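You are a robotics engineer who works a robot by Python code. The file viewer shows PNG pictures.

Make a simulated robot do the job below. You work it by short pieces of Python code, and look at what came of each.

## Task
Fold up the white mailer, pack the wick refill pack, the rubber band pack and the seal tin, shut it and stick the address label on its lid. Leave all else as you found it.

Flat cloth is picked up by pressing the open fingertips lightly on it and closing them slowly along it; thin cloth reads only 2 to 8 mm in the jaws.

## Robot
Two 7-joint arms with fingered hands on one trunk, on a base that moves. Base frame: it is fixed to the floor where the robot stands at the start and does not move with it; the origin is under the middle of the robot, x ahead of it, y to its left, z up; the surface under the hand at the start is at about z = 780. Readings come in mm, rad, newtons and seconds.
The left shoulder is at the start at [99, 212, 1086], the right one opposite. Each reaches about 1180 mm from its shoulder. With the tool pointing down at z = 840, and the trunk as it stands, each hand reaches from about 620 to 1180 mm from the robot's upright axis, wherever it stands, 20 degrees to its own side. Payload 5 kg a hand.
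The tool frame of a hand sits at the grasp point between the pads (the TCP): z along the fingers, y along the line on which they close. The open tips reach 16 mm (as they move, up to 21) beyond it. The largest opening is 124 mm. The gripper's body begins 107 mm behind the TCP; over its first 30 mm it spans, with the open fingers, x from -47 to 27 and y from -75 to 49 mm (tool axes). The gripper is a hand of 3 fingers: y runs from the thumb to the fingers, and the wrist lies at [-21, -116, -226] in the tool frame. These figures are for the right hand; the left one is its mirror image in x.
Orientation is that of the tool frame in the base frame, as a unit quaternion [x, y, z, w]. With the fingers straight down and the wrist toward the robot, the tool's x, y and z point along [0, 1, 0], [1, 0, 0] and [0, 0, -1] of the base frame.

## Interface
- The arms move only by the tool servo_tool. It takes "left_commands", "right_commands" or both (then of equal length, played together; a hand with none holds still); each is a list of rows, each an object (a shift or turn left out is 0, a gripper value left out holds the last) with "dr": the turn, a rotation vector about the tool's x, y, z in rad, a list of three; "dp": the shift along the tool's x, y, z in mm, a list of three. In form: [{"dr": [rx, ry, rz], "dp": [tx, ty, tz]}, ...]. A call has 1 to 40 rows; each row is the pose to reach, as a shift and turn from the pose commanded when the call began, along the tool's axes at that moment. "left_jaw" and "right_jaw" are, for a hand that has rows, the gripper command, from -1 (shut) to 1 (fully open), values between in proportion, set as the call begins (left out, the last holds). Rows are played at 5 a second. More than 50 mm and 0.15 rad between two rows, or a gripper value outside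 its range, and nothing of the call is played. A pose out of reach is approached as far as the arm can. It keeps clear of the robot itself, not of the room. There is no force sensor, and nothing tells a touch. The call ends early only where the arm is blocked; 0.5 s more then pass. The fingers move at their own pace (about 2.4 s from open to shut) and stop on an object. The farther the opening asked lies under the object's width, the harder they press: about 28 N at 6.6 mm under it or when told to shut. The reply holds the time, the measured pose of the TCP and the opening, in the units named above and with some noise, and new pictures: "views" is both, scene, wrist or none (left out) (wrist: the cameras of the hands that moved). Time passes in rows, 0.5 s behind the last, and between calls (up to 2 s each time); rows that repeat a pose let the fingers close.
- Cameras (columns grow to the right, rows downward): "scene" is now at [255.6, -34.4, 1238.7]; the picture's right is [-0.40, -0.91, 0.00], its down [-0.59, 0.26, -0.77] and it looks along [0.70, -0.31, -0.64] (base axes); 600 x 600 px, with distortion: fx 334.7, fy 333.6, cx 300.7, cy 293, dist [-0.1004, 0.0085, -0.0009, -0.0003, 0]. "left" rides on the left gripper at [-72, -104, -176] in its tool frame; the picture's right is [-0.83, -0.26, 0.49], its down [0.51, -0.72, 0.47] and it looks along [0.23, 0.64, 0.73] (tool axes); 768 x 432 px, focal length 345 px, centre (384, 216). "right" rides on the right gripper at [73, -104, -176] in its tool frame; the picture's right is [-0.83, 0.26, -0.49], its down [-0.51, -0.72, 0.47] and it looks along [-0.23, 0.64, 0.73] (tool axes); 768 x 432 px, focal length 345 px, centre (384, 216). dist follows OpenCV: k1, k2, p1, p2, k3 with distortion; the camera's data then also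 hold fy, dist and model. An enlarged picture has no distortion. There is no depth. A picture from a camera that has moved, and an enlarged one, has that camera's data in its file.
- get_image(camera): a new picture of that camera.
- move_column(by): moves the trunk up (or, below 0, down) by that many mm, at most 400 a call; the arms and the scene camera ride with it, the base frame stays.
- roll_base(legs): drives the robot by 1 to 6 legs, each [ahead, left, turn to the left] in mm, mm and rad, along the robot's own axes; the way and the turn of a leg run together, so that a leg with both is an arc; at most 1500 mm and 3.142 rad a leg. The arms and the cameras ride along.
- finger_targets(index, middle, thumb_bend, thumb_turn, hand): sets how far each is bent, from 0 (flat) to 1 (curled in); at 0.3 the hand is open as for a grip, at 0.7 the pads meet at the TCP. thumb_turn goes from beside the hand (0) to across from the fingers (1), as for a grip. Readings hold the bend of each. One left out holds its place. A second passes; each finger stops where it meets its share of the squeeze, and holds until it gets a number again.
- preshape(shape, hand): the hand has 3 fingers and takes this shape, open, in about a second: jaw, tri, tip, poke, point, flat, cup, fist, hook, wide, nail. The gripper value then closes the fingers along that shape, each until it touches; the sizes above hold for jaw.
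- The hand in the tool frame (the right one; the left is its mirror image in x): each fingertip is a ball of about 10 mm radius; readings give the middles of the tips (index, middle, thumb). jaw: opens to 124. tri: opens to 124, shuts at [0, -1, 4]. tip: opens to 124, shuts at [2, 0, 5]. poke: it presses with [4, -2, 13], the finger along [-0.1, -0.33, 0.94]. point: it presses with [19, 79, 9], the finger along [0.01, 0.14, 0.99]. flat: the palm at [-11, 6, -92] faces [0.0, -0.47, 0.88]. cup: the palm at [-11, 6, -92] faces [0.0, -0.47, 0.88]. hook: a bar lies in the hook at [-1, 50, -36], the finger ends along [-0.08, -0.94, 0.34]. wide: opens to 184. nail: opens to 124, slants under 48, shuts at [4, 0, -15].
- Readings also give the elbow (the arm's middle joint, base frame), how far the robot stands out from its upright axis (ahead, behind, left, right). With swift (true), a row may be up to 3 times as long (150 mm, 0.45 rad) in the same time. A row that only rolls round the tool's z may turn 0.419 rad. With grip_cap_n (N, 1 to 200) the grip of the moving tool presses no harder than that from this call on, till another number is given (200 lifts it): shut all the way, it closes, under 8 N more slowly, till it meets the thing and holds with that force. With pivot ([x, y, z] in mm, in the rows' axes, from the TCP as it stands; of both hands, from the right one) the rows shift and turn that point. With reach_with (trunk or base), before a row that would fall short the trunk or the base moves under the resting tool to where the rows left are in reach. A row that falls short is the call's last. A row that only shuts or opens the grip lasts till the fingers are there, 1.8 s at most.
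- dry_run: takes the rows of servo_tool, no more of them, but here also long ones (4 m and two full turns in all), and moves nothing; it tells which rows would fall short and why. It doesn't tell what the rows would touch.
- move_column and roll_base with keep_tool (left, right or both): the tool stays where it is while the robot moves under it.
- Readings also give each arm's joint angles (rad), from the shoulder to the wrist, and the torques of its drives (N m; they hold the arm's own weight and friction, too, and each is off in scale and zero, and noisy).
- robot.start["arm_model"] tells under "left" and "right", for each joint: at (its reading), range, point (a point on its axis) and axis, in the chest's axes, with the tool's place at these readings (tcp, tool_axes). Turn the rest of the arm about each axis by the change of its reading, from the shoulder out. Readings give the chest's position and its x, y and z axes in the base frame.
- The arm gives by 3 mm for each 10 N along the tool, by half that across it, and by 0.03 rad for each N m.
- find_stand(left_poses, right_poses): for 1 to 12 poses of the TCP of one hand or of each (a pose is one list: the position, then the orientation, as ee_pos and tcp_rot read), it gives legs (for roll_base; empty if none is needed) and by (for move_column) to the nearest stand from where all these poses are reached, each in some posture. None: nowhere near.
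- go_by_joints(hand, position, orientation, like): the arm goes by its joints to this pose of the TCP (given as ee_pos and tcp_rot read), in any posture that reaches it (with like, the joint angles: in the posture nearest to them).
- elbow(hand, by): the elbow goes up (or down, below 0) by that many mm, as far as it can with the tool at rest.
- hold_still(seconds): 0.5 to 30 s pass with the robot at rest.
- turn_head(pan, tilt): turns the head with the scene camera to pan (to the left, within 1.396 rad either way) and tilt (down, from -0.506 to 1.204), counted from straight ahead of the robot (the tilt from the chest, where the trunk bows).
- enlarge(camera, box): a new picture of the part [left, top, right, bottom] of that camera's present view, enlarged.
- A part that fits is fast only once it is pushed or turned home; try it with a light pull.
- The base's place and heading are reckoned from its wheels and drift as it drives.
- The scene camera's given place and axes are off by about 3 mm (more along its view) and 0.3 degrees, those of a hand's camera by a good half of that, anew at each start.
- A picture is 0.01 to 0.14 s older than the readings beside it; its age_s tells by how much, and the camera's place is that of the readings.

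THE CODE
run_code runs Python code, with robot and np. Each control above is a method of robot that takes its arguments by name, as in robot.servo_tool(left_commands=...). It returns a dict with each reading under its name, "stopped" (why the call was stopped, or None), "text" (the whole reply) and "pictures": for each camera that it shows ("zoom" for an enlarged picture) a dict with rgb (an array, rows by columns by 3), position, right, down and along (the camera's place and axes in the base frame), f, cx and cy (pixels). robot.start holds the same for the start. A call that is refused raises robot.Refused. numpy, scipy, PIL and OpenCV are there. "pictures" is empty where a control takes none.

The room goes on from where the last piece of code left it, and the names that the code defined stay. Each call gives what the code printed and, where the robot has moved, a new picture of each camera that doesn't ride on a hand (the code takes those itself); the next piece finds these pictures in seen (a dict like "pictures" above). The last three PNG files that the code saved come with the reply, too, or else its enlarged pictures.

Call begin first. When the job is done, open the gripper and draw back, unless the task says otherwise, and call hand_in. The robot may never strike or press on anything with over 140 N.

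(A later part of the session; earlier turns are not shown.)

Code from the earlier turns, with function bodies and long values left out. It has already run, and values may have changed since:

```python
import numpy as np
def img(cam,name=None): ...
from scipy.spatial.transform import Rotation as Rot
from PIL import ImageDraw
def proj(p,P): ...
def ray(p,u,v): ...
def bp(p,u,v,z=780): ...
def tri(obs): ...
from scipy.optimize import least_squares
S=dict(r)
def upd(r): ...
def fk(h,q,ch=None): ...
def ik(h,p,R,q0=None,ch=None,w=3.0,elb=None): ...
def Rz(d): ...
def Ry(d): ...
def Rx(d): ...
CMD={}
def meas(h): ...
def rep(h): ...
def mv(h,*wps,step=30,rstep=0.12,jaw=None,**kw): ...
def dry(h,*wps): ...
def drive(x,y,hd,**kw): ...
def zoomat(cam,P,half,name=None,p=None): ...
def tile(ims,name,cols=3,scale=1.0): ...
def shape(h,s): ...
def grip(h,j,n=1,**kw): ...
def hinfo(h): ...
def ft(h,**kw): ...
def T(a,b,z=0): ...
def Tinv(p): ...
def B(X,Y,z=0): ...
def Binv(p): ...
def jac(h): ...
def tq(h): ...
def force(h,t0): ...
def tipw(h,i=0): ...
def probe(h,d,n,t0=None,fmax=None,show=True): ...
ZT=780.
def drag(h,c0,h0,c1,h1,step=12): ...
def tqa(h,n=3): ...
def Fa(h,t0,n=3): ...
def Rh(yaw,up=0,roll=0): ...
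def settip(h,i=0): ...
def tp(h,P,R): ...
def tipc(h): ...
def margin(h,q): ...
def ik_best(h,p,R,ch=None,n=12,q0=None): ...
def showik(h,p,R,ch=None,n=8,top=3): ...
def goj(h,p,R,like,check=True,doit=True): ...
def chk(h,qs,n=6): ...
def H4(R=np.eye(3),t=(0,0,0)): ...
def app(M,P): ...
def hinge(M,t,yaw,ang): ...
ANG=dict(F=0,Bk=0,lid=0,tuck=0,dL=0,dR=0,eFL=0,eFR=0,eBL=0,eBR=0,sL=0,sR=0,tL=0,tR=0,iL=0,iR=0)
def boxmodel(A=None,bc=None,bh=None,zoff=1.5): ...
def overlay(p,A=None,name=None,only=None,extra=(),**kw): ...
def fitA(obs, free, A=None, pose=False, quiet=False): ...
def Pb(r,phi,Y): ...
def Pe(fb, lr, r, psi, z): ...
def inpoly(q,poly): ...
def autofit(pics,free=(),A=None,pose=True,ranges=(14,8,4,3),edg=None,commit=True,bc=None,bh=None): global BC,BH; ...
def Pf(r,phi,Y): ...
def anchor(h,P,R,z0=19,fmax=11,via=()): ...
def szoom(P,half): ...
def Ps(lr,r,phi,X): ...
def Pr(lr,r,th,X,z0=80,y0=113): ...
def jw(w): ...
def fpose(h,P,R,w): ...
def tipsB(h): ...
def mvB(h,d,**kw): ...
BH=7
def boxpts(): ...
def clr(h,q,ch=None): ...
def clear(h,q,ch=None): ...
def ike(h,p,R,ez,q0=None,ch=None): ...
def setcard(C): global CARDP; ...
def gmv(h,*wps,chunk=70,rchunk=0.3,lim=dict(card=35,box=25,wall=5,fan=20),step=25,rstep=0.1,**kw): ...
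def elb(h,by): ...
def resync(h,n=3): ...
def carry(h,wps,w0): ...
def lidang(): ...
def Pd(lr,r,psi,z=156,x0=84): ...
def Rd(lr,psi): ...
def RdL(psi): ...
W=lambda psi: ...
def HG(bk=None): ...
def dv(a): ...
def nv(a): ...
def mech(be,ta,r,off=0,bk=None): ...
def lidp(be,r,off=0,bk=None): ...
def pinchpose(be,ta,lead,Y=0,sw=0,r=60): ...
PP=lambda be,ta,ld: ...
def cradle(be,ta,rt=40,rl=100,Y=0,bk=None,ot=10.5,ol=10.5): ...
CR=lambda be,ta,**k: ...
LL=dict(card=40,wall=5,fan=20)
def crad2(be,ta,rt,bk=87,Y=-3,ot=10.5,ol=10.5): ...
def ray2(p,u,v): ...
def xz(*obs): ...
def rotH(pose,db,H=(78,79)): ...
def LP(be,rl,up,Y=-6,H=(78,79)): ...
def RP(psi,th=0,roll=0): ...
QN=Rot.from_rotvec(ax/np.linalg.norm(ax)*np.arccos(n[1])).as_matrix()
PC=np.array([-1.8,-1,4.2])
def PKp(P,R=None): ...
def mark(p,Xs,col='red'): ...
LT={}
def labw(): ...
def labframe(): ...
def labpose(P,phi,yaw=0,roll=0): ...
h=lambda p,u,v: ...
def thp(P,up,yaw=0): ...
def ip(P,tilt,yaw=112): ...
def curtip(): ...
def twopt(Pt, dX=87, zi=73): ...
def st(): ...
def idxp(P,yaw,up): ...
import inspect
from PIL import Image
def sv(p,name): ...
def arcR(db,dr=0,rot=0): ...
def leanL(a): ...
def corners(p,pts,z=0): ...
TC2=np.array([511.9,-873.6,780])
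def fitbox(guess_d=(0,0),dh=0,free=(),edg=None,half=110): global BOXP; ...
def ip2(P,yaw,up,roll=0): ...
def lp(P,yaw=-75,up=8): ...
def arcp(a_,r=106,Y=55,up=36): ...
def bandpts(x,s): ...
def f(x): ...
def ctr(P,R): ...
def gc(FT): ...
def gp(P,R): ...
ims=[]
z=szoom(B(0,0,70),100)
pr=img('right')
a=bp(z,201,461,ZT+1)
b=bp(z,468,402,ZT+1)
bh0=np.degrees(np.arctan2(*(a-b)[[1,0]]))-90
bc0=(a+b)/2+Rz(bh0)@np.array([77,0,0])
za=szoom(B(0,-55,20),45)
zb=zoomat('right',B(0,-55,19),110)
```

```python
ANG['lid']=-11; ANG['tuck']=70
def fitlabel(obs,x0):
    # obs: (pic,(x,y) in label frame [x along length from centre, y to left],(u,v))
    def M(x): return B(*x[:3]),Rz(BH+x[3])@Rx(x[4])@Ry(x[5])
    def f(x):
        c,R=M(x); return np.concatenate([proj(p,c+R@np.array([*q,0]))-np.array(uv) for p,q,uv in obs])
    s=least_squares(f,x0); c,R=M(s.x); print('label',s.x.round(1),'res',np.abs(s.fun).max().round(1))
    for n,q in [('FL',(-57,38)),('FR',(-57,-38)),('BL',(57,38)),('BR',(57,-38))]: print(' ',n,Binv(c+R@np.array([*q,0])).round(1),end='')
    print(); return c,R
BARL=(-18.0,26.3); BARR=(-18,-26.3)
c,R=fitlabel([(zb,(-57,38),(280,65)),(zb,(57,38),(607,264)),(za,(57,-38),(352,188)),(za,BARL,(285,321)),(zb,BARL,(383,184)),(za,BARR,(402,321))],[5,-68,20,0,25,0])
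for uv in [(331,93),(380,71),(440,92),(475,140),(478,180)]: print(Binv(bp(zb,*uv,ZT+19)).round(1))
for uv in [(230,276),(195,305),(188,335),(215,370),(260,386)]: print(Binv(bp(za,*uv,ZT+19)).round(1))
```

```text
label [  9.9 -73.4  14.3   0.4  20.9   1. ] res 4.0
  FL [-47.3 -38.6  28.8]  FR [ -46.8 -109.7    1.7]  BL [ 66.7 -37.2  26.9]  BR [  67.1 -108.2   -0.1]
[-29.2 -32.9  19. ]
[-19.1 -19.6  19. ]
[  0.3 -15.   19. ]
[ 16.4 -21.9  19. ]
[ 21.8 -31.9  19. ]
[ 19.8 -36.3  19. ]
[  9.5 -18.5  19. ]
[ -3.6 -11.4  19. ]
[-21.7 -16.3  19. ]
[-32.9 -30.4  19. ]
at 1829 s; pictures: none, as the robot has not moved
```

```python
BOXP=boxpts()
gmv('right',ip(B(-70,-150,190),10,90),lim=LL)
def lp2(P,yaw=-90,up=-12,lean=8): return tp('left',P,Rz(BH)@Ry(-lean)@Rh(yaw,up))
q,e=ik('left',*lp2(B(-5,-20,16)),w=1); print(q.round(2),e,clear('left',q))
gmv('left',lp2(B(-50,100,200),-85,0),lp2(B(-25,10,140)),lp2(B(-8,8,70)),lim=LL)
print(tipsB('left').round(1))
sv(szoom(B(0,20,70),80),'z.png'); sv(img('right'),'r.png')
```

```text
right pos [ 682.8 -914.3  974.4] err [ 2.1 -1.3  1.2] rerr [4. 3. 0.] w 118.8 clr card 585 fing, box 113 fing, fan 152 upper, wall 402 wrist, table 232 thumb q [1.9, 1.02, -1.77, 1.53, 2.23, -1.1, -1.59]
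elbow [319.0, -1238.7, 1293.9]
[ 1.7  0.5 -1.8  1.6  1.3 -0.8 -0.2] 0.006888603616824653 card 152 fore, box -9 wrist, fan 709 fing, wall 398 palm, table 62 fing
left pos [ 642.4 -597.3  867.8] err [ 1.5 -0.5 -0.3] rerr [-3. -3.  5.] w 119.1 clr card 160 fore, box -1 palm, fan 722 fing, wall 404 palm, table 115 fing q [1.8, 0.59, -1.83, 1.7, 1.35, -0.81, -0.16]
elbow [381.8, -183.4, 1251.7]
[[ -6.3   9.1  69.6]
 [ 13.9  78.8 158.3]
 [-16.4  41.7 108.4]]
at 1838 s; pictures: scene, z.png, r.png
```

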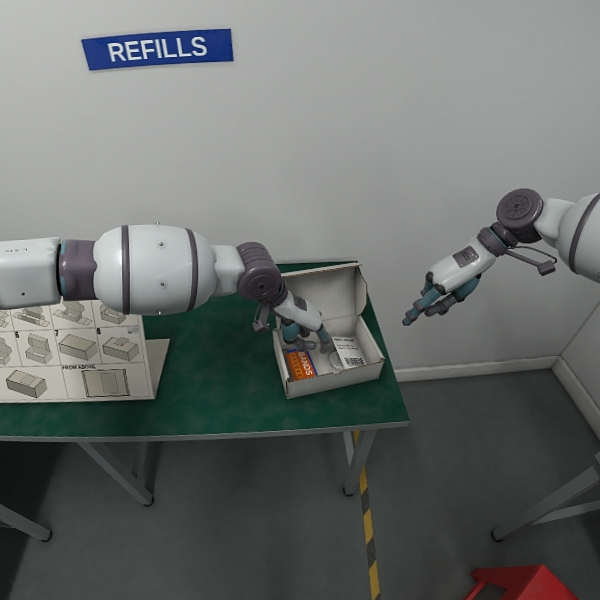

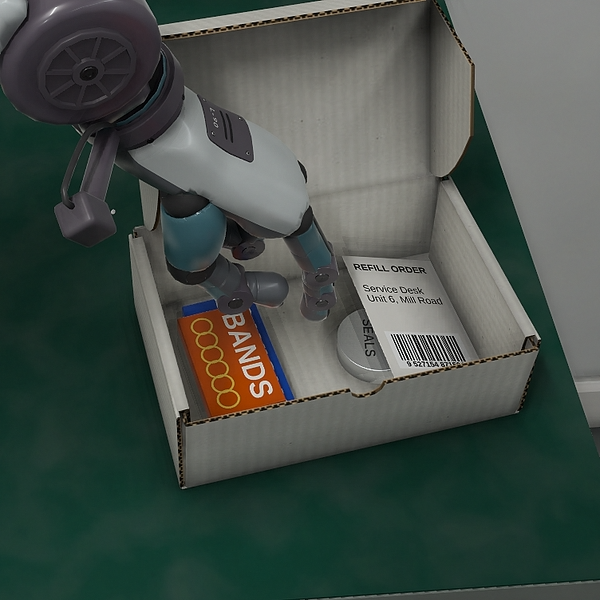

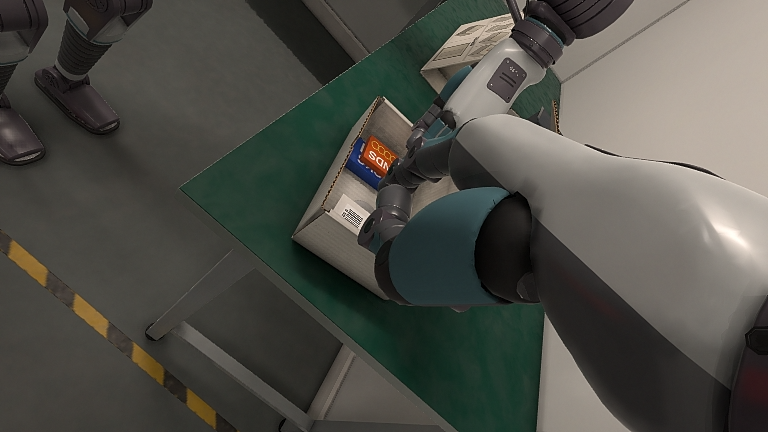

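```python
z=szoom(B(0,20,70),80)
def onX(p,u,v,X):
    o=Binv(p['position']); d=Rz(-BH)@ray(p,u,v); return o+d*(X-o[0])/d[0]
for n,uv,X in [('thumbtip',(270,290),-16),('joint',(232,296),-22),('knuckle',(197,268),-24),('base',(190,205),-26),('idx',(314,305),-6)]: print(n,onX(z,*uv,X).round(0))
```

```text
thumbtip [-16.  41. 105.]
joint [-22.  67. 114.]
knuckle [-24.  89. 148.]
base [-26.  93. 205.]
idx [-6.  8. 68.]
at 1838 s; pictures: 2623_zoom.png
```

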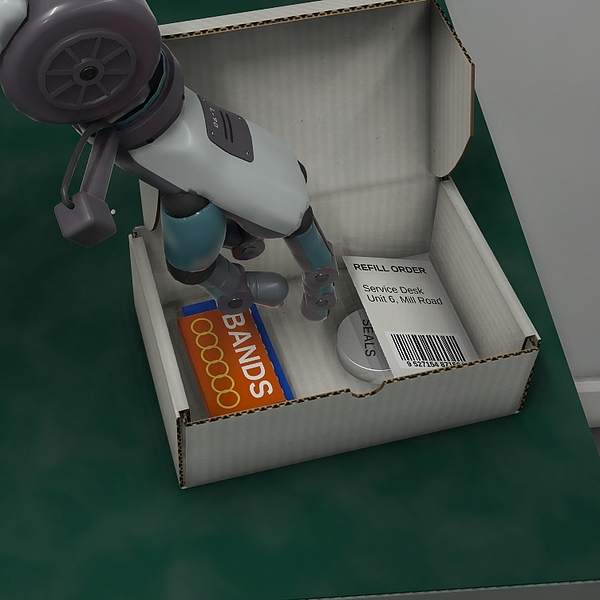

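```python
mv('left',lp2(B(-6,4,35)),step=10,verbose=False); t0L=tqa('left')
mv('left',lp2(B(-6,3,16.5)),step=5,verbose=False); st()
ims=[]
for Y in [-6,-13,-19,-24]:
    mv('left',lp2(B(-6,Y,16.5)),step=2.5,verbose=False); st()
    ims.append(Image.fromarray(szoom(B(0,-55,25),50)['rgb']))
tile(ims,'t.png',2,0.8)
```

```text
[ -69.2 -150.8  192.9] [-0.4 -2.8  3.4] [[-6.0, 5.0, 17.0], [-16.0, 38.0, 56.0]] [0.4 0.1 0.4]
[ -69.2 -150.9  192.7] [-0.8 -3.3  4.2] [[-7.0, -5.0, 15.0], [-17.0, 28.0, 54.0]] [ 0.3 -0.5 -0.8]
[ -69.2 -150.7  192.9] [ 0.3 -2.6  3.9] [[-6.0, -12.0, 14.0], [-16.0, 21.0, 53.0]] [-0.2 -0.1  0. ]
[ -69.3 -150.8  192.9] [-0.5 -2.8  3.4] [[-6.0, -17.0, 17.0], [-17.0, 15.0, 55.0]] [-0.1  0.2  0. ]
[ -69.2 -150.9  192.8] [-0.3 -2.5  4. ] [[-6.0, -22.0, 15.0], [-17.0, 11.0, 54.0]] [-0.3  0.2  0.6]
at 1845 s; pictures: scene, t.png
```

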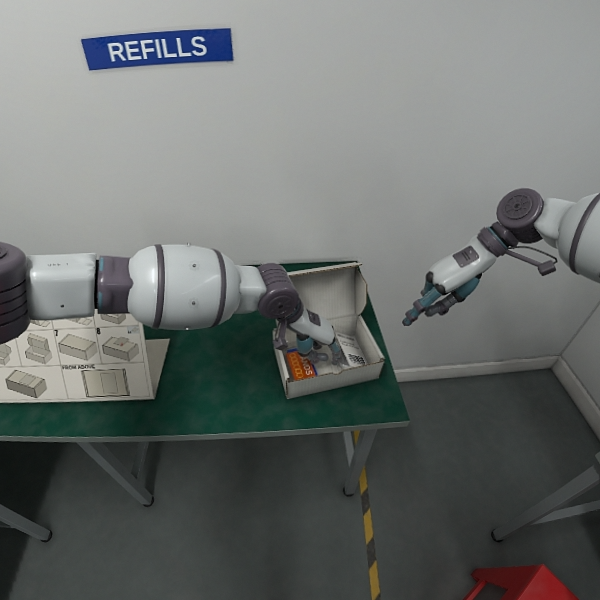

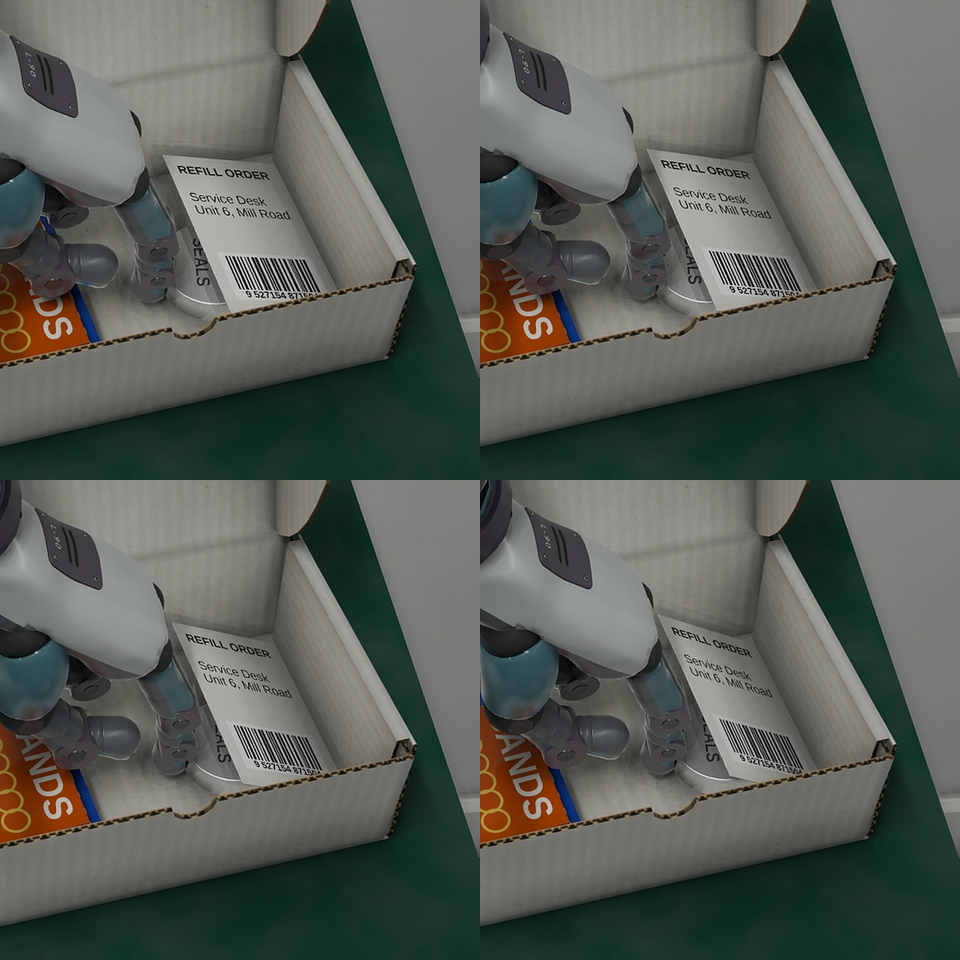

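```python
mv('left',lp2(B(-6,-28.5,16.5)),step=2,verbose=False); st()
mv('left',lp2(B(-6,-15,18)),lp2(B(-8,0,45)),lp2(B(-30,15,150)),step=10,verbose=False)
gmv('left',lp2(B(-90,120,220),-85,0),lim=LL)
gmv('right',ip(B(-45,-5,165),10,90),lim=LL)
za=szoom(B(0,-60,30),45); sv(za,'a.png'); zb=zoomat('right',B(0,-65,30),110); sv(zb,'b.png')
```

```text
[ -69.2 -150.7  192.9] [-0.7 -2.4  4. ] [[-6.0, -28.0, 17.0], [-16.0, 5.0, 56.0]] [ 0.2 -0.  -0.2]
left pos [ 522.9 -514.  1001.5] err [-0.1  0.3  0.7] rerr [ 0. -1.  2.] w 119.1 clr card 238 thumb, box 127 fing, fan 778 fing, wall 514 palm, table 259 thumb q [1.92, 1.03, -1.77, 2.18, 1.36, -0.74, -0.07]
elbow [234.1, -39.7, 1302.2]
right pos [ 660.9 -768.9  947.9] err [ 1.3 -1.5 -0.3] rerr [1. 0. 0.] w 118.8 clr card 435 fing, box 50 palm, fan 191 upper, wall 400 wrist, table 204 thumb q [1.89, 0.85, -1.82, 1.64, 2.13, -0.9, -1.36]
elbow [373.3, -1183.9, 1293.0]
at 1854 s; pictures: scene, a.png, b.png
```

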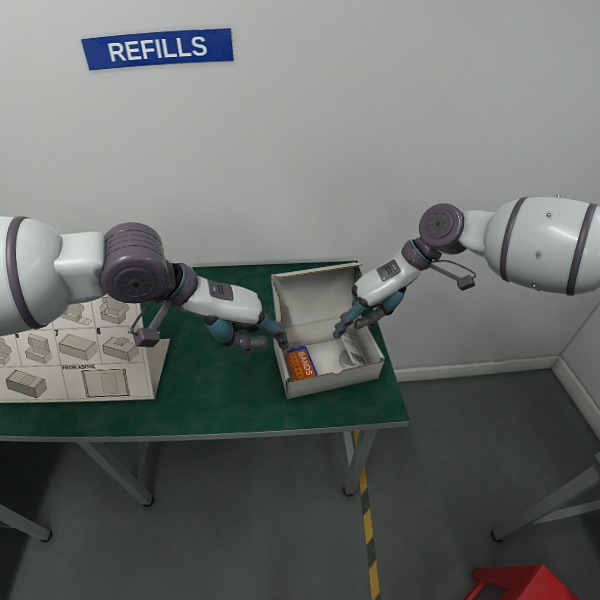

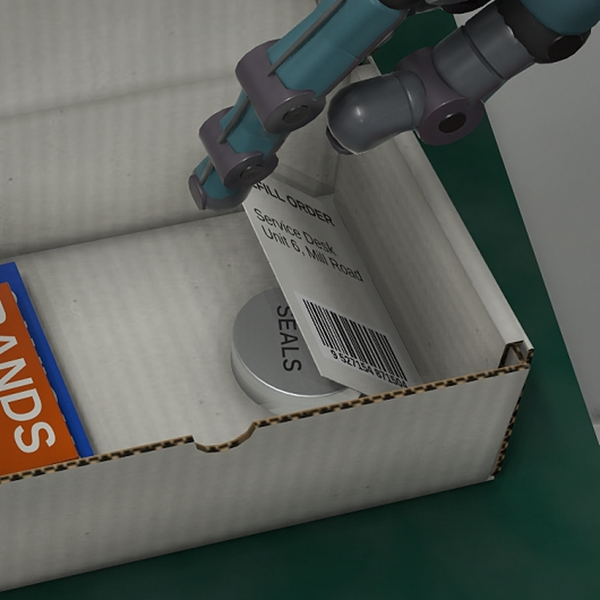

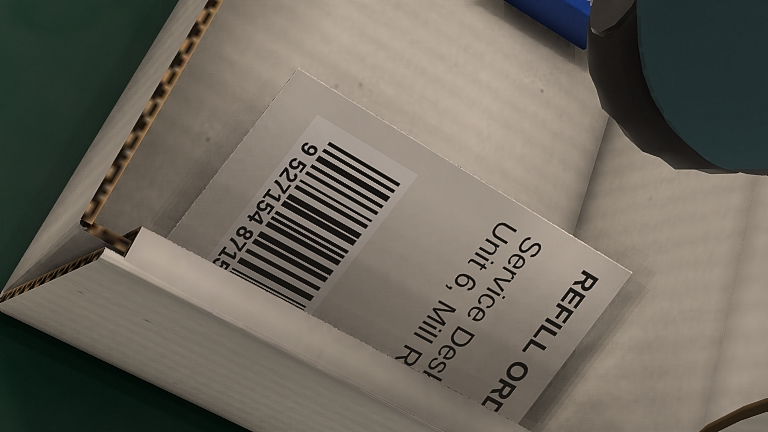

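```python
LC,LR=fitlabel([(zb,(-57,38),(298,68)),(zb,(57,38),(633,272)),(za,(57,-38),(333,203)),(za,(-57,38),(321,377)),(za,BARL,(305,298)),(zb,BARL,(400,186)),(za,BARR,(388,337))],[8,-82,30,0,50,0])
print(QN)
```

```text
label [  9.9 -80.6  27.    1.1  42.8  -1.3] res 6.8
  FL [-47.6 -52.9  51.8]  FR [ -46.5 -108.7    0.2]  BL [ 66.4 -52.4  53.7]  BR [  67.5 -108.2    2.1]
[[ 1.   0.2  0. ]
 [-0.2  1.   0.1]
 [ 0.  -0.1  1. ]]
at 1854 s; pictures: none, as the robot has not moved
```

```python
X,r=tri([(zb,298,68),(za,321,377)]); print('FL',Binv(X).round(1),r)
X,r=tri([(zb,400,186),(za,305,298)]); print('barL',Binv(X).round(1),r)
print('BR',Binv(bp(za,333,203,ZT+3.3)).round(1))
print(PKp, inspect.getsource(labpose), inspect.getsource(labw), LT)
def Rpick(sk,tilt=45): return Rz(BH)@Rx(tilt)@RP(-90+sk)@QN
RPK=Rpick(0); print((Rz(-BH)@RPK).round(2))
like=[1.6,1.1,-1.26,2.0,-1.65,0.7,-0.07]
RPARK=RP(7.6+45-90)@QN
PPARK=TC2+Rz(7.6+45)@np.array([8,26,1])
for n,P,R in [('above',B(-60,20,200),RPK),('pick',B(-30,-61,44),RPK),('up',B(-50,-20,170),RPK),('mid',B(-130,-40,170),Rz(BH+15)@Rx(20)@RP(-90)@QN),('park',PPARK+[0,0,60],RPARK),('park',PPARK,RPARK)]:
    q,e=ik('left',P,R,like,w=0.5); like=q; print(n,q.round(2).tolist(),round(e,1),clear('left',q),fk('left',q)[0][3].round(0))
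```

```text
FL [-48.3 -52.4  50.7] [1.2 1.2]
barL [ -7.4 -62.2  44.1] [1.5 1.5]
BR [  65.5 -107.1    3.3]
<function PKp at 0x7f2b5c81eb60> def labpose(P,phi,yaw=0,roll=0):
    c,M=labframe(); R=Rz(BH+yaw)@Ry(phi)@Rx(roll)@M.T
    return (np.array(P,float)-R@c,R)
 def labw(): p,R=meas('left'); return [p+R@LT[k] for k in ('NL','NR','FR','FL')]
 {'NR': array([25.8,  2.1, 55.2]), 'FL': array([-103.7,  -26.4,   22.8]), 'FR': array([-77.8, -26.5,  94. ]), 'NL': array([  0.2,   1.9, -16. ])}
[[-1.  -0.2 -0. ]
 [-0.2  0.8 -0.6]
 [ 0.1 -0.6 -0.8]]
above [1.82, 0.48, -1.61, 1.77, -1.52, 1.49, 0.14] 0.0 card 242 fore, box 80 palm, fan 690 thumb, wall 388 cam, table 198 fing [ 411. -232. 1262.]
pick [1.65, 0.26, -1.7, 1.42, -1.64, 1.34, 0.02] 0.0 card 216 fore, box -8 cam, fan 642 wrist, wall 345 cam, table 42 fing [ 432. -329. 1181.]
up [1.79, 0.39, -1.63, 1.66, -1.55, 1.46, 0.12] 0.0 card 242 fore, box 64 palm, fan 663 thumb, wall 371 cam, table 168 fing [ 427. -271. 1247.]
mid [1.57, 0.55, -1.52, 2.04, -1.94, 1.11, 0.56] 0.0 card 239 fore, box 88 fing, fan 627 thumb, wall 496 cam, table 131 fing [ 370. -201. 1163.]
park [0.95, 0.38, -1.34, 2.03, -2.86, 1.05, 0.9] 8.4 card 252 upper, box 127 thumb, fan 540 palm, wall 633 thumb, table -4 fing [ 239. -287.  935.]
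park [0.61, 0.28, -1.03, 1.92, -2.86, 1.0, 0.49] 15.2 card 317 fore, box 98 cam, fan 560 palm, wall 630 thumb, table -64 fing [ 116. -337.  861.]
at 1854 s; pictures: none, as the robot has not moved
```

```python
showik('left',PPARK,RPARK,n=14,top=5)
for like in [[1.9,0.3,-2.0,2.0,-2.2,0.9,0.8],[2.2,0.2,-2.3,2.0,-1.9,0.9,0.8]]:
    q,e=ik('left',PPARK,RPARK,like,w=0.5); print(q.round(2).tolist(),round(e,1),clear('left',q),fk('left',q)[0][3].round(0))
print(fk('left',S['left_joint angles'])[0][:2], {k:v for k,v in S.items() if 'trunk' in k or 'chest' in k or 'base' in k})
```

```text
   [1.12, 0.39, -1.64, 1.93, 0.14, -0.9, -1.92] e 0 m 0.59 elbow [ 292.3 -280.   981.4] card 228 upper, box 112 cam, fan 553 palm, wall 638 thumb, table -67 fing
   [0.13, -0.22, -0.49, 1.93, 0.14, -1.12, 2.87] e 0 m 0.13 elbow [ -75.6 -573.3  849.9] card 390 cam, box 112 cam, fan 554 palm, wall 638 thumb, table -67 fing
   [0.61, 0.28, -1.03, 1.92, -2.86, 1.0, 0.5] e 15 m 0.00 elbow [ 116.2 -336.6  861.5] card 316 fore, box 98 cam, fan 560 palm, wall 630 thumb, table -64 fing
   [2.31, -0.4, -2.57, 2.05, -2.86, 0.78, -3.0] e 181 m 0.00 elbow [ 409.8 -626.  1446.1] card 451 cam, box 148 thumb, fan 494 palm, wall 618 upper, table 25 fing
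   [-1.15, 2.57, 0.81, 2.19, 0.15, -0.4, -1.31] e 197 m 0.00 elbow [ 384.8 -183.  1313.1] card 251 fore, box 95 fing, fan 684 fing, wall 572 cam, table 50 fing
[0.61, 0.28, -1.03, 1.92, -2.86, 1.0, 0.49] 15.2 card 317 fore, box 98 cam, fan 560 palm, wall 630 thumb, table -64 fing [ 116. -337.  861.]
[0.61, 0.28, -1.03, 1.92, -2.86, 1.0, 0.49] 15.2 card 317 fore, box 98 cam, fan 560 palm, wall 630 thumb, table -64 fing [ 116. -337.  861.]
[[  -9.  -532.4 1309.2]
 [ -14.6 -448.8 1309.2]] {'trunk travel left (down, up)': [-496.0, 67.0], 'chest position': [-19.3, -661.3, 1316.1], 'chest axes': [[0.9374, 0.0621, -0.3427], [-0.0662, 0.9978, -0.0001], [0.3419, 0.0228, 0.9395]]}
at 1854 s; pictures: none, as the robot has not moved
```

```python
print(PC)
for sk in [0,8]:
    print('sk',sk); showik('left',B(-30,-61,44),Rpick(sk,42),n=16,top=4)
def parkpose(th,dz=0):
    return TC2+np.array([0,0,dz])+Rz(7.6)@np.array([-13,24,0]),RP(7.6+th-90)@QN
for th in [25,30,35,40]:
    q,e=ik('left',*parkpose(th),[1.6,0.4,-1.7,1.9,-2.3,1.0,0.8],w=0.5); print(th,q.round(2).tolist(),round(e,1),clear('left',q),fk('left',q)[0][3].round(0))
```

```text
[-1.8 -1.   4.2]
sk 0
   [1.65, 0.29, -1.7, 1.45, -1.64, 1.29, 0.01] e 0 m 0.69 elbow [ 428.6 -317.2 1181. ] card 214 fore, box -6 cam, fan 650 wrist, wall 347 cam, table 38 fing
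   [1.21, 0.2, -1.05, 1.45, 1.0, -1.74, 3.0] e 0 m 0.00 elbow [ 352.5 -359.  1013.7] card 209 upper, box -6 cam, fan 650 wrist, wall 347 cam, table 37 fing
   [0.79, -0.4, -0.14, 1.45, -0.16, -2.01, 2.25] e 18 m 0.00 elbow [ 218.2 -625.5  928.7] card 346 fore, box 1 cam, fan 617 fore, wall 349 cam, table 25 fing
   [1.78, 0.27, -1.89, 1.51, 1.57, -1.14, -3.0] e 23 m 0.00 elbow [ 442.4 -324.4 1232.9] card 234 fore, box -10 fing, fan 636 wrist, wall 368 cam, table 39 fing
sk 8
   [1.65, 0.3, -1.72, 1.52, -1.76, 1.26, 0.2] e 0 m 0.70 elbow [ 427.2 -313.  1180.6] card 216 fore, box -5 fing, fan 635 wrist, wall 371 cam, table 36 fing
   [1.01, 0.08, -0.79, 1.52, 0.63, -1.87, 2.97] e 0 m 0.04 elbow [ 298.2 -414.1  947.1] card 241 upper, box -5 fing, fan 635 wrist, wall 371 cam, table 36 fing
   [2.19, -0.05, -2.57, 1.48, 2.35, -0.6, 3.0] e 16 m 0.00 elbow [ 454.6 -463.1 1408.1] card 318 fore, box -8 cam, fan 644 wrist, wall 357 cam, table 37 fing
   [-1.15, 2.57, 1.05, 1.88, -1.61, 0.79, 0.2] e 147 m 0.00 elbow [ 387.4 -187.3 1320.2] card 200 fore, box 7 fing, fan 744 thumb, wall 410 cam, table 79 fing
25 [1.26, 0.46, -1.7, 1.88, -2.61, 0.61, 0.78] 0.0 card 224 upper, box 50 cam, fan 568 thumb, wall 579 cam, table -68 fing [ 321. -247. 1032.]
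30 [1.2, 0.45, -1.66, 1.9, -2.73, 0.68, 0.89] 0.0 card 227 upper, box 65 cam, fan 566 thumb, wall 596 cam, table -68 fing [ 307. -252. 1012.]
35 [1.16, 0.43, -1.63, 1.91, -2.83, 0.76, 0.99] 0.0 card 229 upper, box 80 cam, fan 563 thumb, wall 612 cam, table -68 fing [ 296. -259.  996.]
40 [0.83, 0.38, -1.29, 1.92, -2.86, 0.9, 0.72] 0.0 card 279 upper, box 96 cam, fan 560 thumb, wall 629 cam, table -68 fing [ 195. -289.  909.]
at 1854 s; pictures: none, as the robot has not moved
```

```python
gmv('right',ip(B(-110,-170,200),15,85),lim=LL)
z=szoom(B(30,0,140),130); pr=img('right'); pl=img('left')
autofit([z,pl],free=['lid','tuck'],A={'lid':-11,'tuck':70},edg={'front':[0,1,2,3],'sL':[0,1,2,3],'sR':[1],'lid':[2,3],'tuck':[1,2,3,4,5],'dL':[3,4,5],'dR':[3,4,5]},ranges=(8,5,3))
overlay(z,ANG,'c.png',only=['lid','tuck','front','s','d']); overlay(pl,ANG,'l.png',only=['lid','tuck','front','s','d']); overlay(pr,ANG,'r.png',only=['lid','tuck','front','s','d'])
P_,_=boxmodel(); print(Binv(P_['tuck'][3]).round(0),[Binv(x).round(0).tolist() for x in P_['dL']]); BOXP=boxpts()
```

```text
right pos [ 643.9 -949.   984.7] err [ 1.3 -1.2  1.6] rerr [ 2. -2.  3.] w 118.8 clr card 620 fing, box 165 fing, fan 136 upper, wall 468 wrist, table 239 thumb q [1.9, 1.18, -1.77, 1.7, 2.2, -0.98, -1.57]
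elbow [257.6, -1284.2, 1299.9]
fit {'lid': -11.6, 'tuck': 67.9} [ 660.6 -682.3   18.1] n 436 med 0.53
[ 62. -80. 264.] [[81.0, 103.0, 81.0], [63.0, 103.0, 89.0], [48.0, 103.0, 109.0], [37.0, 103.0, 134.0], [31.0, 103.0, 157.0], [45.0, 103.0, 205.0], [118.0, 103.0, 211.0]]
at 1857 s; pictures: scene, c.png, l.png, r.png
```

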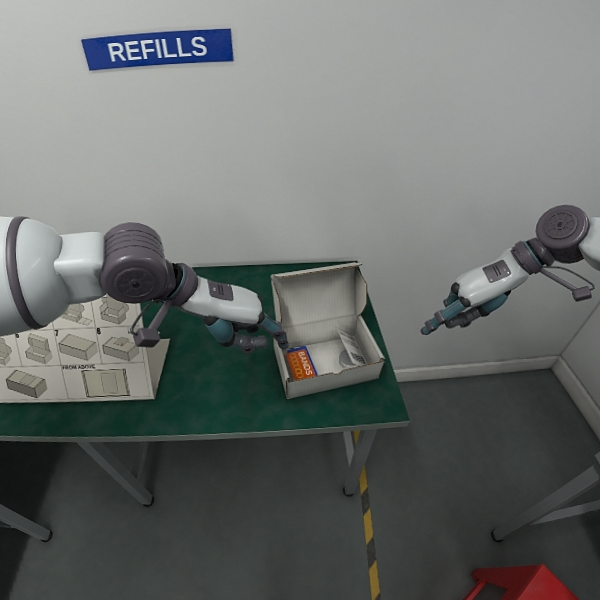

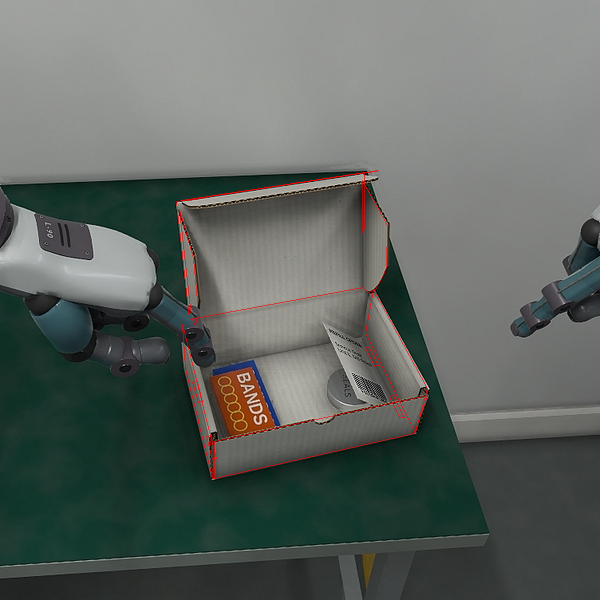

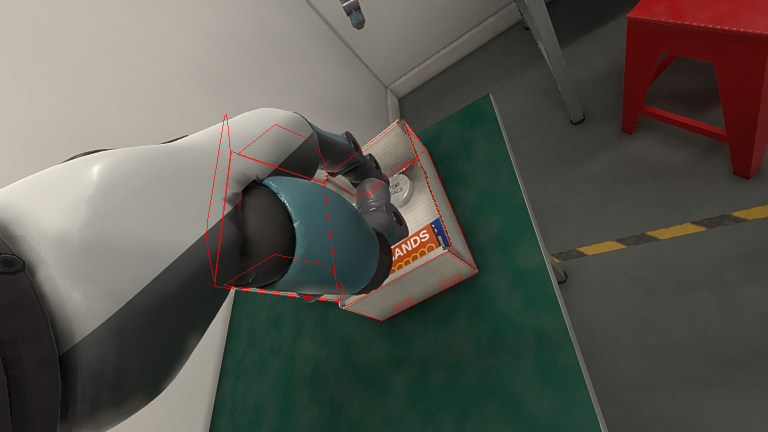

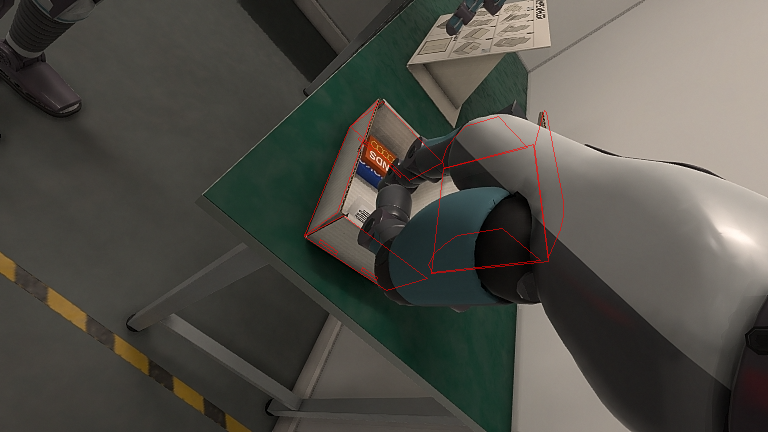

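```python
FLw,_=tri([(zb,298,68),(za,321,377)])
TILT=41.5; LRw=Rz(BH+0.7)@Rx(TILT)
def labpt(s,t,n=0): return FLw+LRw@np.array([s,-t,n])
print(Binv(FLw),Binv(labpt(114,76)))
for sk in [8,12,15]:
    R=LRw@RP(-90+sk)@QN; p=labpt(30,11)-R@PC
    print(sk,'cam',Binv(p+R@np.array([-72,-104,-176])).round(0),'midknuckle',Binv(p+R@np.array([22,45,-60])).round(0),'mcp',Binv(p+R@np.array([20,30,-95])).round(0),'wrist',Binv(p+R@np.array([21,-116,-226])).round(0))
RPK=LRw@RP(-90+11)@QN
gmv('left',lp2(B(-130,120,270),-85,0),lim=LL)
goj('left',B(-110,80,230),RPK,[1.85,0.5,-1.6,1.9,-1.6,1.45,0.3],doit=False)
```

```text
[-49.  -50.4  50.7] [  65.7 -105.9    0.3]
8 cam [ 51.   6. 241.] midknuckle [-62.   9.  63.] mcp [-61.  22.  99.] wrist [-41.   4. 293.]
12 cam [ 38.   9. 244.] midknuckle [-66.   7.  61.] mcp [-67.  20.  97.] wrist [-56.   2. 292.]
15 cam [ 29.  11. 246.] midknuckle [-69.   5.  59.] mcp [-72.  18.  95.] wrist [-67.   0. 290.]
left pos [ 485.1 -529.1 1052. ] err [-1.  -0.6  1.2] rerr [ 4. -1.  1.] w 119.1 clr card 289 thumb, box 181 fing, fan 760 fing, wall 554 palm, table 308 thumb q [1.97, 1.05, -1.72, 2.29, 1.37, -0.83, 0.02]
elbow [222.4, -34.9, 1318.3]
target [1.84, 0.64, -1.61, 2.1, -1.67, 1.43, 0.46] 0.0
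0.0 [ 485.5 -529.7 1051.6] card 289 thumb, box 181 fing, fan 760 fing, wall 554 palm, table 308 thumb
0.17 [ 576.1 -608.5 1124.8] card 305 fore, box 177 thumb, fan 718 fing, wall 522 fing, table 351 thumb
0.33 [ 570.2 -693.1 1200.3] card 294 fore, box 199 thumb, fan 666 fing, wall 526 thumb, table 365 cam
0.5 [ 498.9 -751.5 1212.7] card 285 fore, box 232 cam, fan 626 fing, wall 555 fore, table 355 cam
0.67 [ 436.8 -758.6 1148.4] card 280 fore, box 199 cam, fan 627 fing, wall 552 fore, table 340 fing
0.83 [ 446.4 -713.9 1056. ] card 279 fore, box 173 cam, fan 668 thumb, wall 514 cam, table 254 fing
1.0 [ 531.2 -640.3 1010. ] card 276 fore, box 153 thumb, fan 713 thumb, wall 482 cam, table 220 fing
at 1858 s; pictures: scene
```

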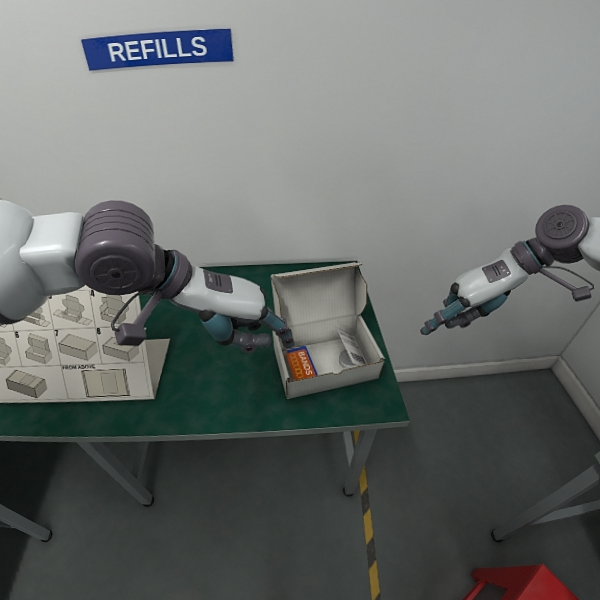

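```python
rv=Rot.from_matrix(QN).as_rotvec(); print(np.degrees(rv))
QH=Rot.from_rotvec(rv*[1,1,0.6]).as_matrix()
RPK=LRw@RP(-90+12)@QH
goj('left',B(-110,80,230),RPK,[1.85,0.5,-1.6,1.9,-1.6,1.45,0.3],check=False)
shape('left','tip'); grip('left',-1,12,grip_cap_n=12); print(S['left_fingertips'],S['left_gripper_width'])
grip('left',jw(16),8); print(S['left_fingertips'],S['left_gripper_width'])
upd(robot.hold_still(seconds=1)); print(S['left_fingertips'],S['left_gripper_width'])
sv(img('left'),'l.png'); sv(img('right'),'r.png')
```

```text
[ -7.5   0.  -13.4]
target [1.86, 0.63, -1.63, 2.13, -1.74, 1.45, 0.45] 0.0
None
left pos [ 531.1 -640.4 1010.1] err [-0.1 -0.1  0.1] rerr [ 2. -4. -3.] w 119.1 clr card 280 fore, box 156 fing, fan 708 thumb, wall 494 cam, table 220 fing q [1.83, 0.63, -1.6, 2.13, -1.75, 1.48, 0.45]
[[-3.7, 5.9, 5.1], [12.9, -3.0, -69.5], [0.7, -7.9, 3.1]] 0.0
[[-2.1, 18.0, 5.4], [12.8, -4.0, -56.8], [0.0, -19.4, 2.8]] 17.6
[[-2.1, 18.0, 5.4], [12.8, -4.0, -56.8], [0.0, -19.4, 2.8]] 17.6
at 1875 s; pictures: scene, l.png, r.png
```

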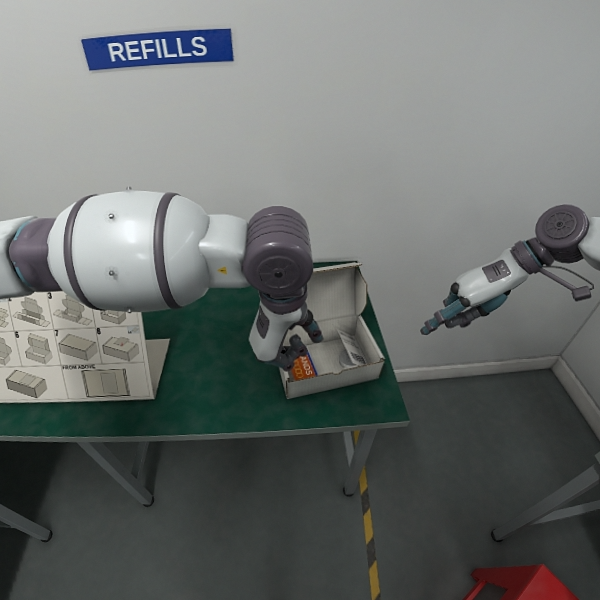

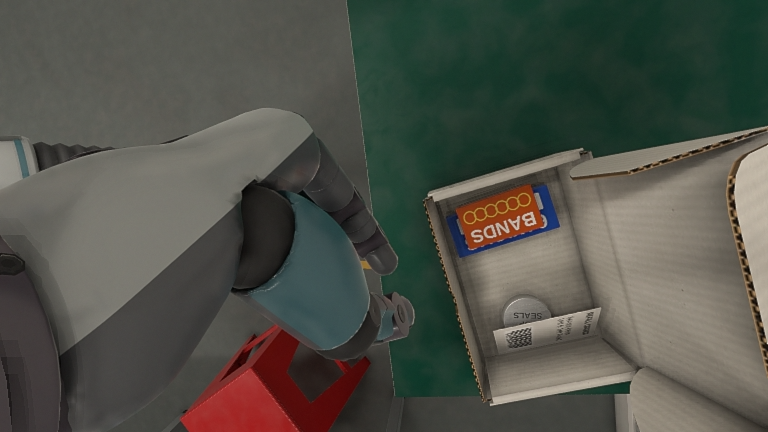

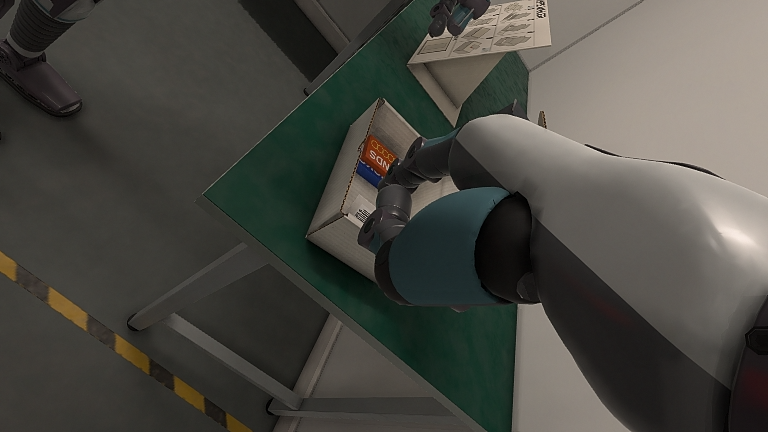

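```python
PCo=np.array([-1.2,-0.8,4.1])
def pk(P,R=None): R=RPK if R is None else R; return (np.array(P,float)-R@PCo,R)
gmv('left',pk(B(-45,10,150)),pk(labpt(30,-45)+[0,0,15]),pk(labpt(32,-22)),lim=LL,step=15)
def inlab(P): return (LRw.T@(P-FLw))*[1,-1,1]
print([inlab(tipw('left',i)).round(1) for i in (0,2)], tipsB('left').round(0))
zl=zoomat('left',labpt(45,10),90); mark(zl,[FLw,labpt(114,0),tipw('left',0),tipw('left',2)]).save('l.png') if False else None
im=Image.fromarray(zl['rgb']); dr=ImageDraw.Draw(im)
for X in [FLw,labpt(114,0),labpt(32,11),tipw('left',0),tipw('left',2)]:
    u,v=proj(zl,X); dr.ellipse([u-3,v-3,u+3,v+3],outline=(0,255,0))
im.save('l.png')
sv(szoom(B(-20,-30,60),65),'z.png'); sv(zoomat('right',B(-40,-30,70),120),'r.png')
```

```text
left pos [ 651.4 -718.8  846.5] err [-0.3 -1.4 -1.2] rerr [ 2. -2. -4.] w 17.6 clr card 217 fore, box 0 cam, fan 650 wrist, wall 386 cam, table 57 fing q [1.66, 0.36, -1.69, 1.64, -1.9, 1.31, 0.26]
elbow [418.4, -282.2, 1184.1]
[array([ 29.3, -21.1, -18.8]), array([ 32.8, -19.4,  18.5])] [[-20. -22.  51.]
 [-43.  -2. 111.]
 [-16. -48.  77.]]
at 1881 s; pictures: scene, l.png, z.png, r.png
```

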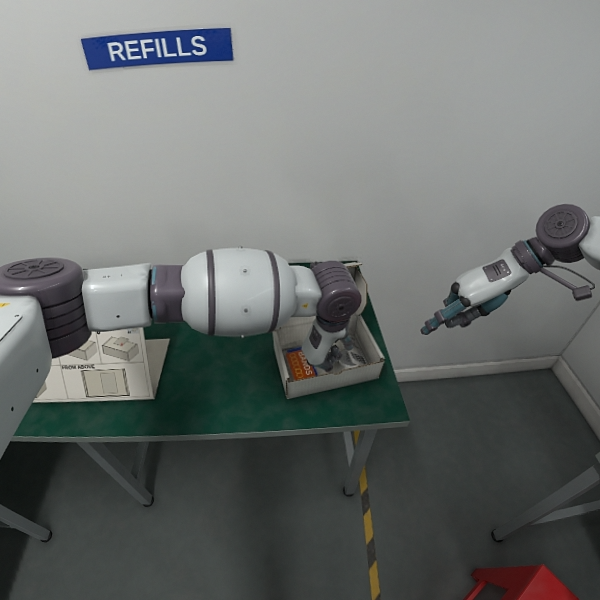

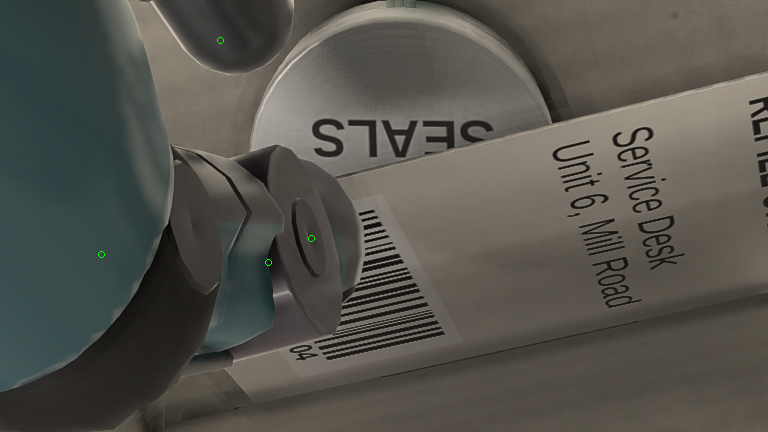

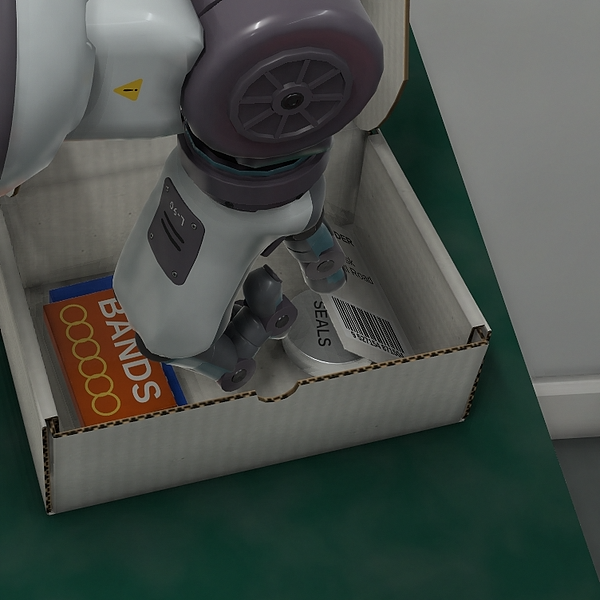

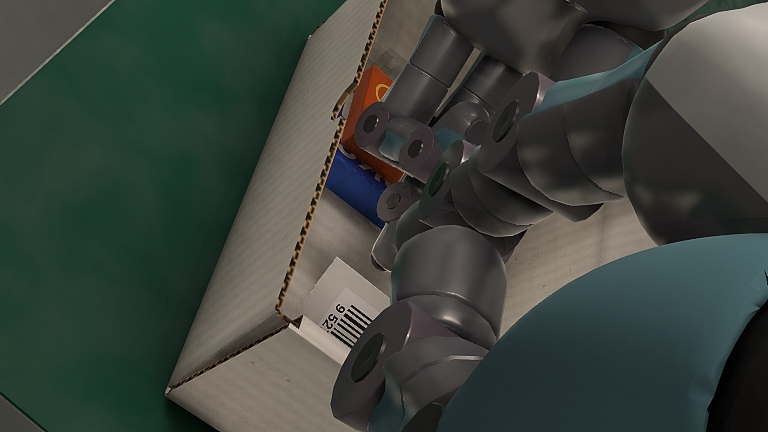

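```python
t0L=tqa('left')
mv('left',pk(labpt(32,-6,1)),step=5,verbose=False); st()
mv('left',pk(labpt(32,8,1)),step=3,verbose=False); st()
print([inlab(tipw('left',i)).round(1) for i in (0,2)])
a=szoom(B(-20,-55,45),45); b=zoomat('left',labpt(45,10),90)
grip('left',-1,6,grip_cap_n=12); print(S['left_fingertips'],S['left_gripper_width']); st()
c=szoom(B(-20,-55,45),45); d=zoomat('left',labpt(45,10),90)
tile([Image.fromarray(x['rgb']) for x in (a,c)],'t.png',2,0.9); tile([Image.fromarray(x['rgb']) for x in (b,d)],'u.png',1,1)
```

```text
[-109.8 -168.6  201.5] [-1.9 -4.2  8.2] [[-19.0, -34.0, 42.0], [-15.0, -60.0, 69.0]] [-0.2  0.  -0.2]
[-109.9 -168.5  201.5] [-2.5 -3.4  7.6] [[-20.0, -45.0, 32.0], [-16.0, -71.0, 59.0]] [-0.2  0.6  0.8]
[array([ 29.1,   8.5, -17.1]), array([32.5, 10.1, 20.2])]
[[-4.1, 3.8, 5.1], [13.2, -3.7, -68.5], [0.2, -10.5, 2.9]] 0.2
[-109.9 -168.5  201.5] [-1.4 -3.6  8. ] [[-16.0, -54.0, 42.0], [-18.0, -64.0, 53.0]] [0.4 0.4 0.5]
at 1887 s; pictures: scene, t.png, u.png
```

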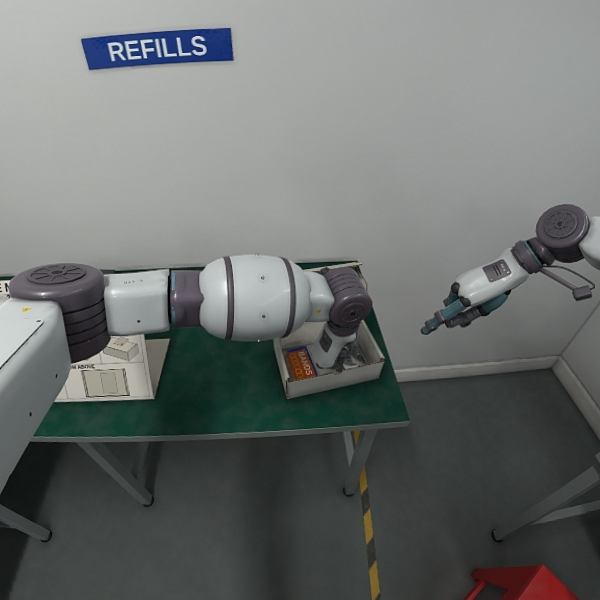

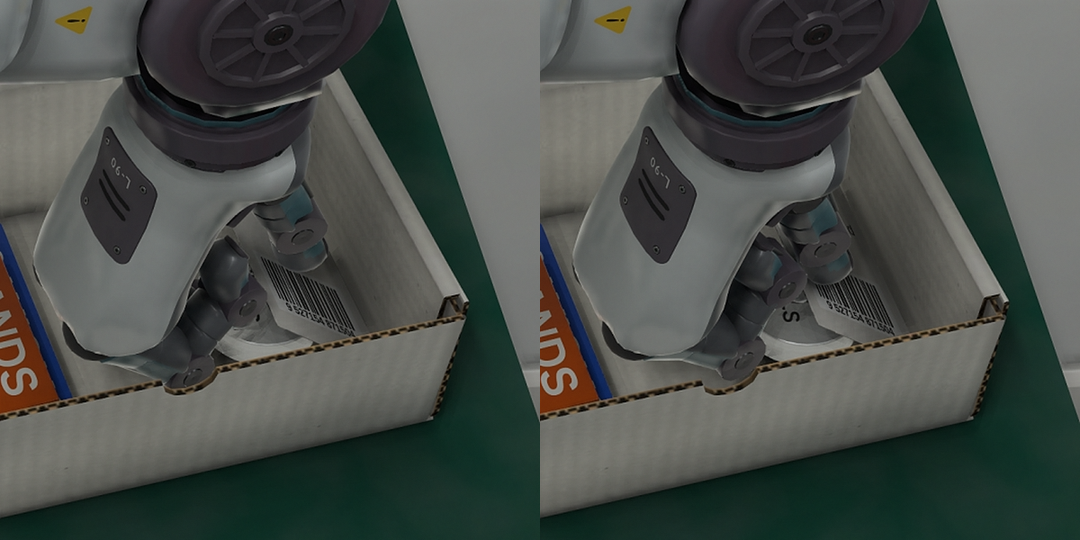

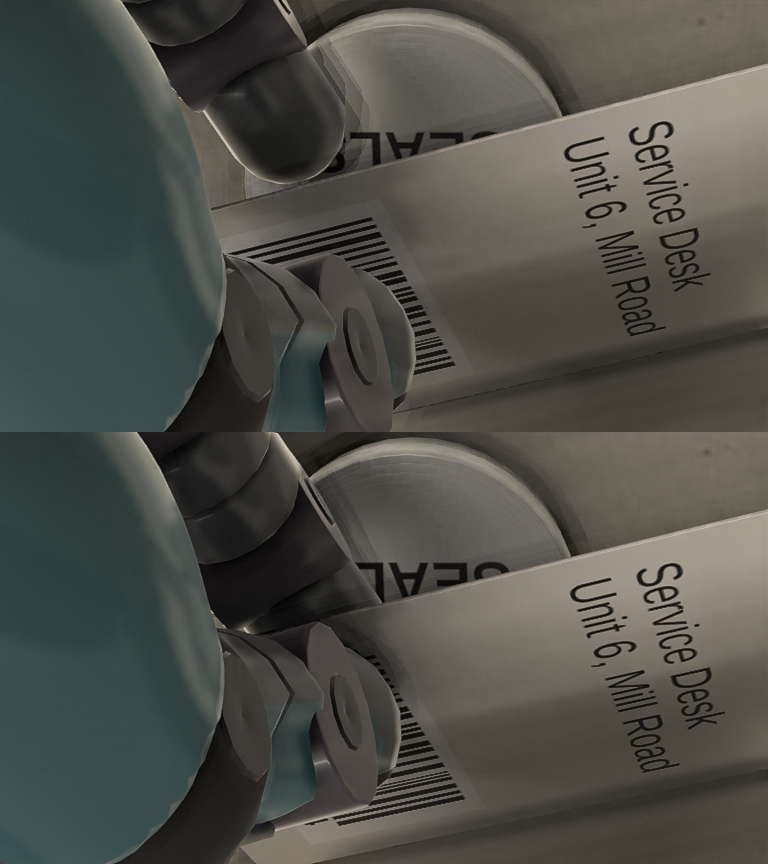

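```python
mv('left',pk(labpt(31,-12,2)),step=3,verbose=False); st()
a=zoomat('left',labpt(45,-10),100)
mv('left',pk(labpt(26,-35,8)),step=8,verbose=False)
p,R=CMD['left']
mv('left',(p+Rz(BH)@np.array([-8,5,40]),R),(p+Rz(BH)@np.array([-20,10,85]),R),(p+Rz(BH)@np.array([-70,15,115]),R),step=12,verbose=False)
print(S['left_gripper_width'])
b=img('left'); tile([Image.fromarray(x['rgb']) for x in (a,b)],'u.png',1,1)
sv(szoom(B(-50,-20,120),110),'z.png'); sv(img('right'),'r.png')
```

```text
[-109.9 -168.5  201.5] [-1.7 -3.5  7. ] [[-16.0, -39.0, 57.0], [-19.0, -49.0, 68.0]] [0.1 0.5 0.7]
0.2
at 1893 s; pictures: scene, u.png, z.png, r.png
```

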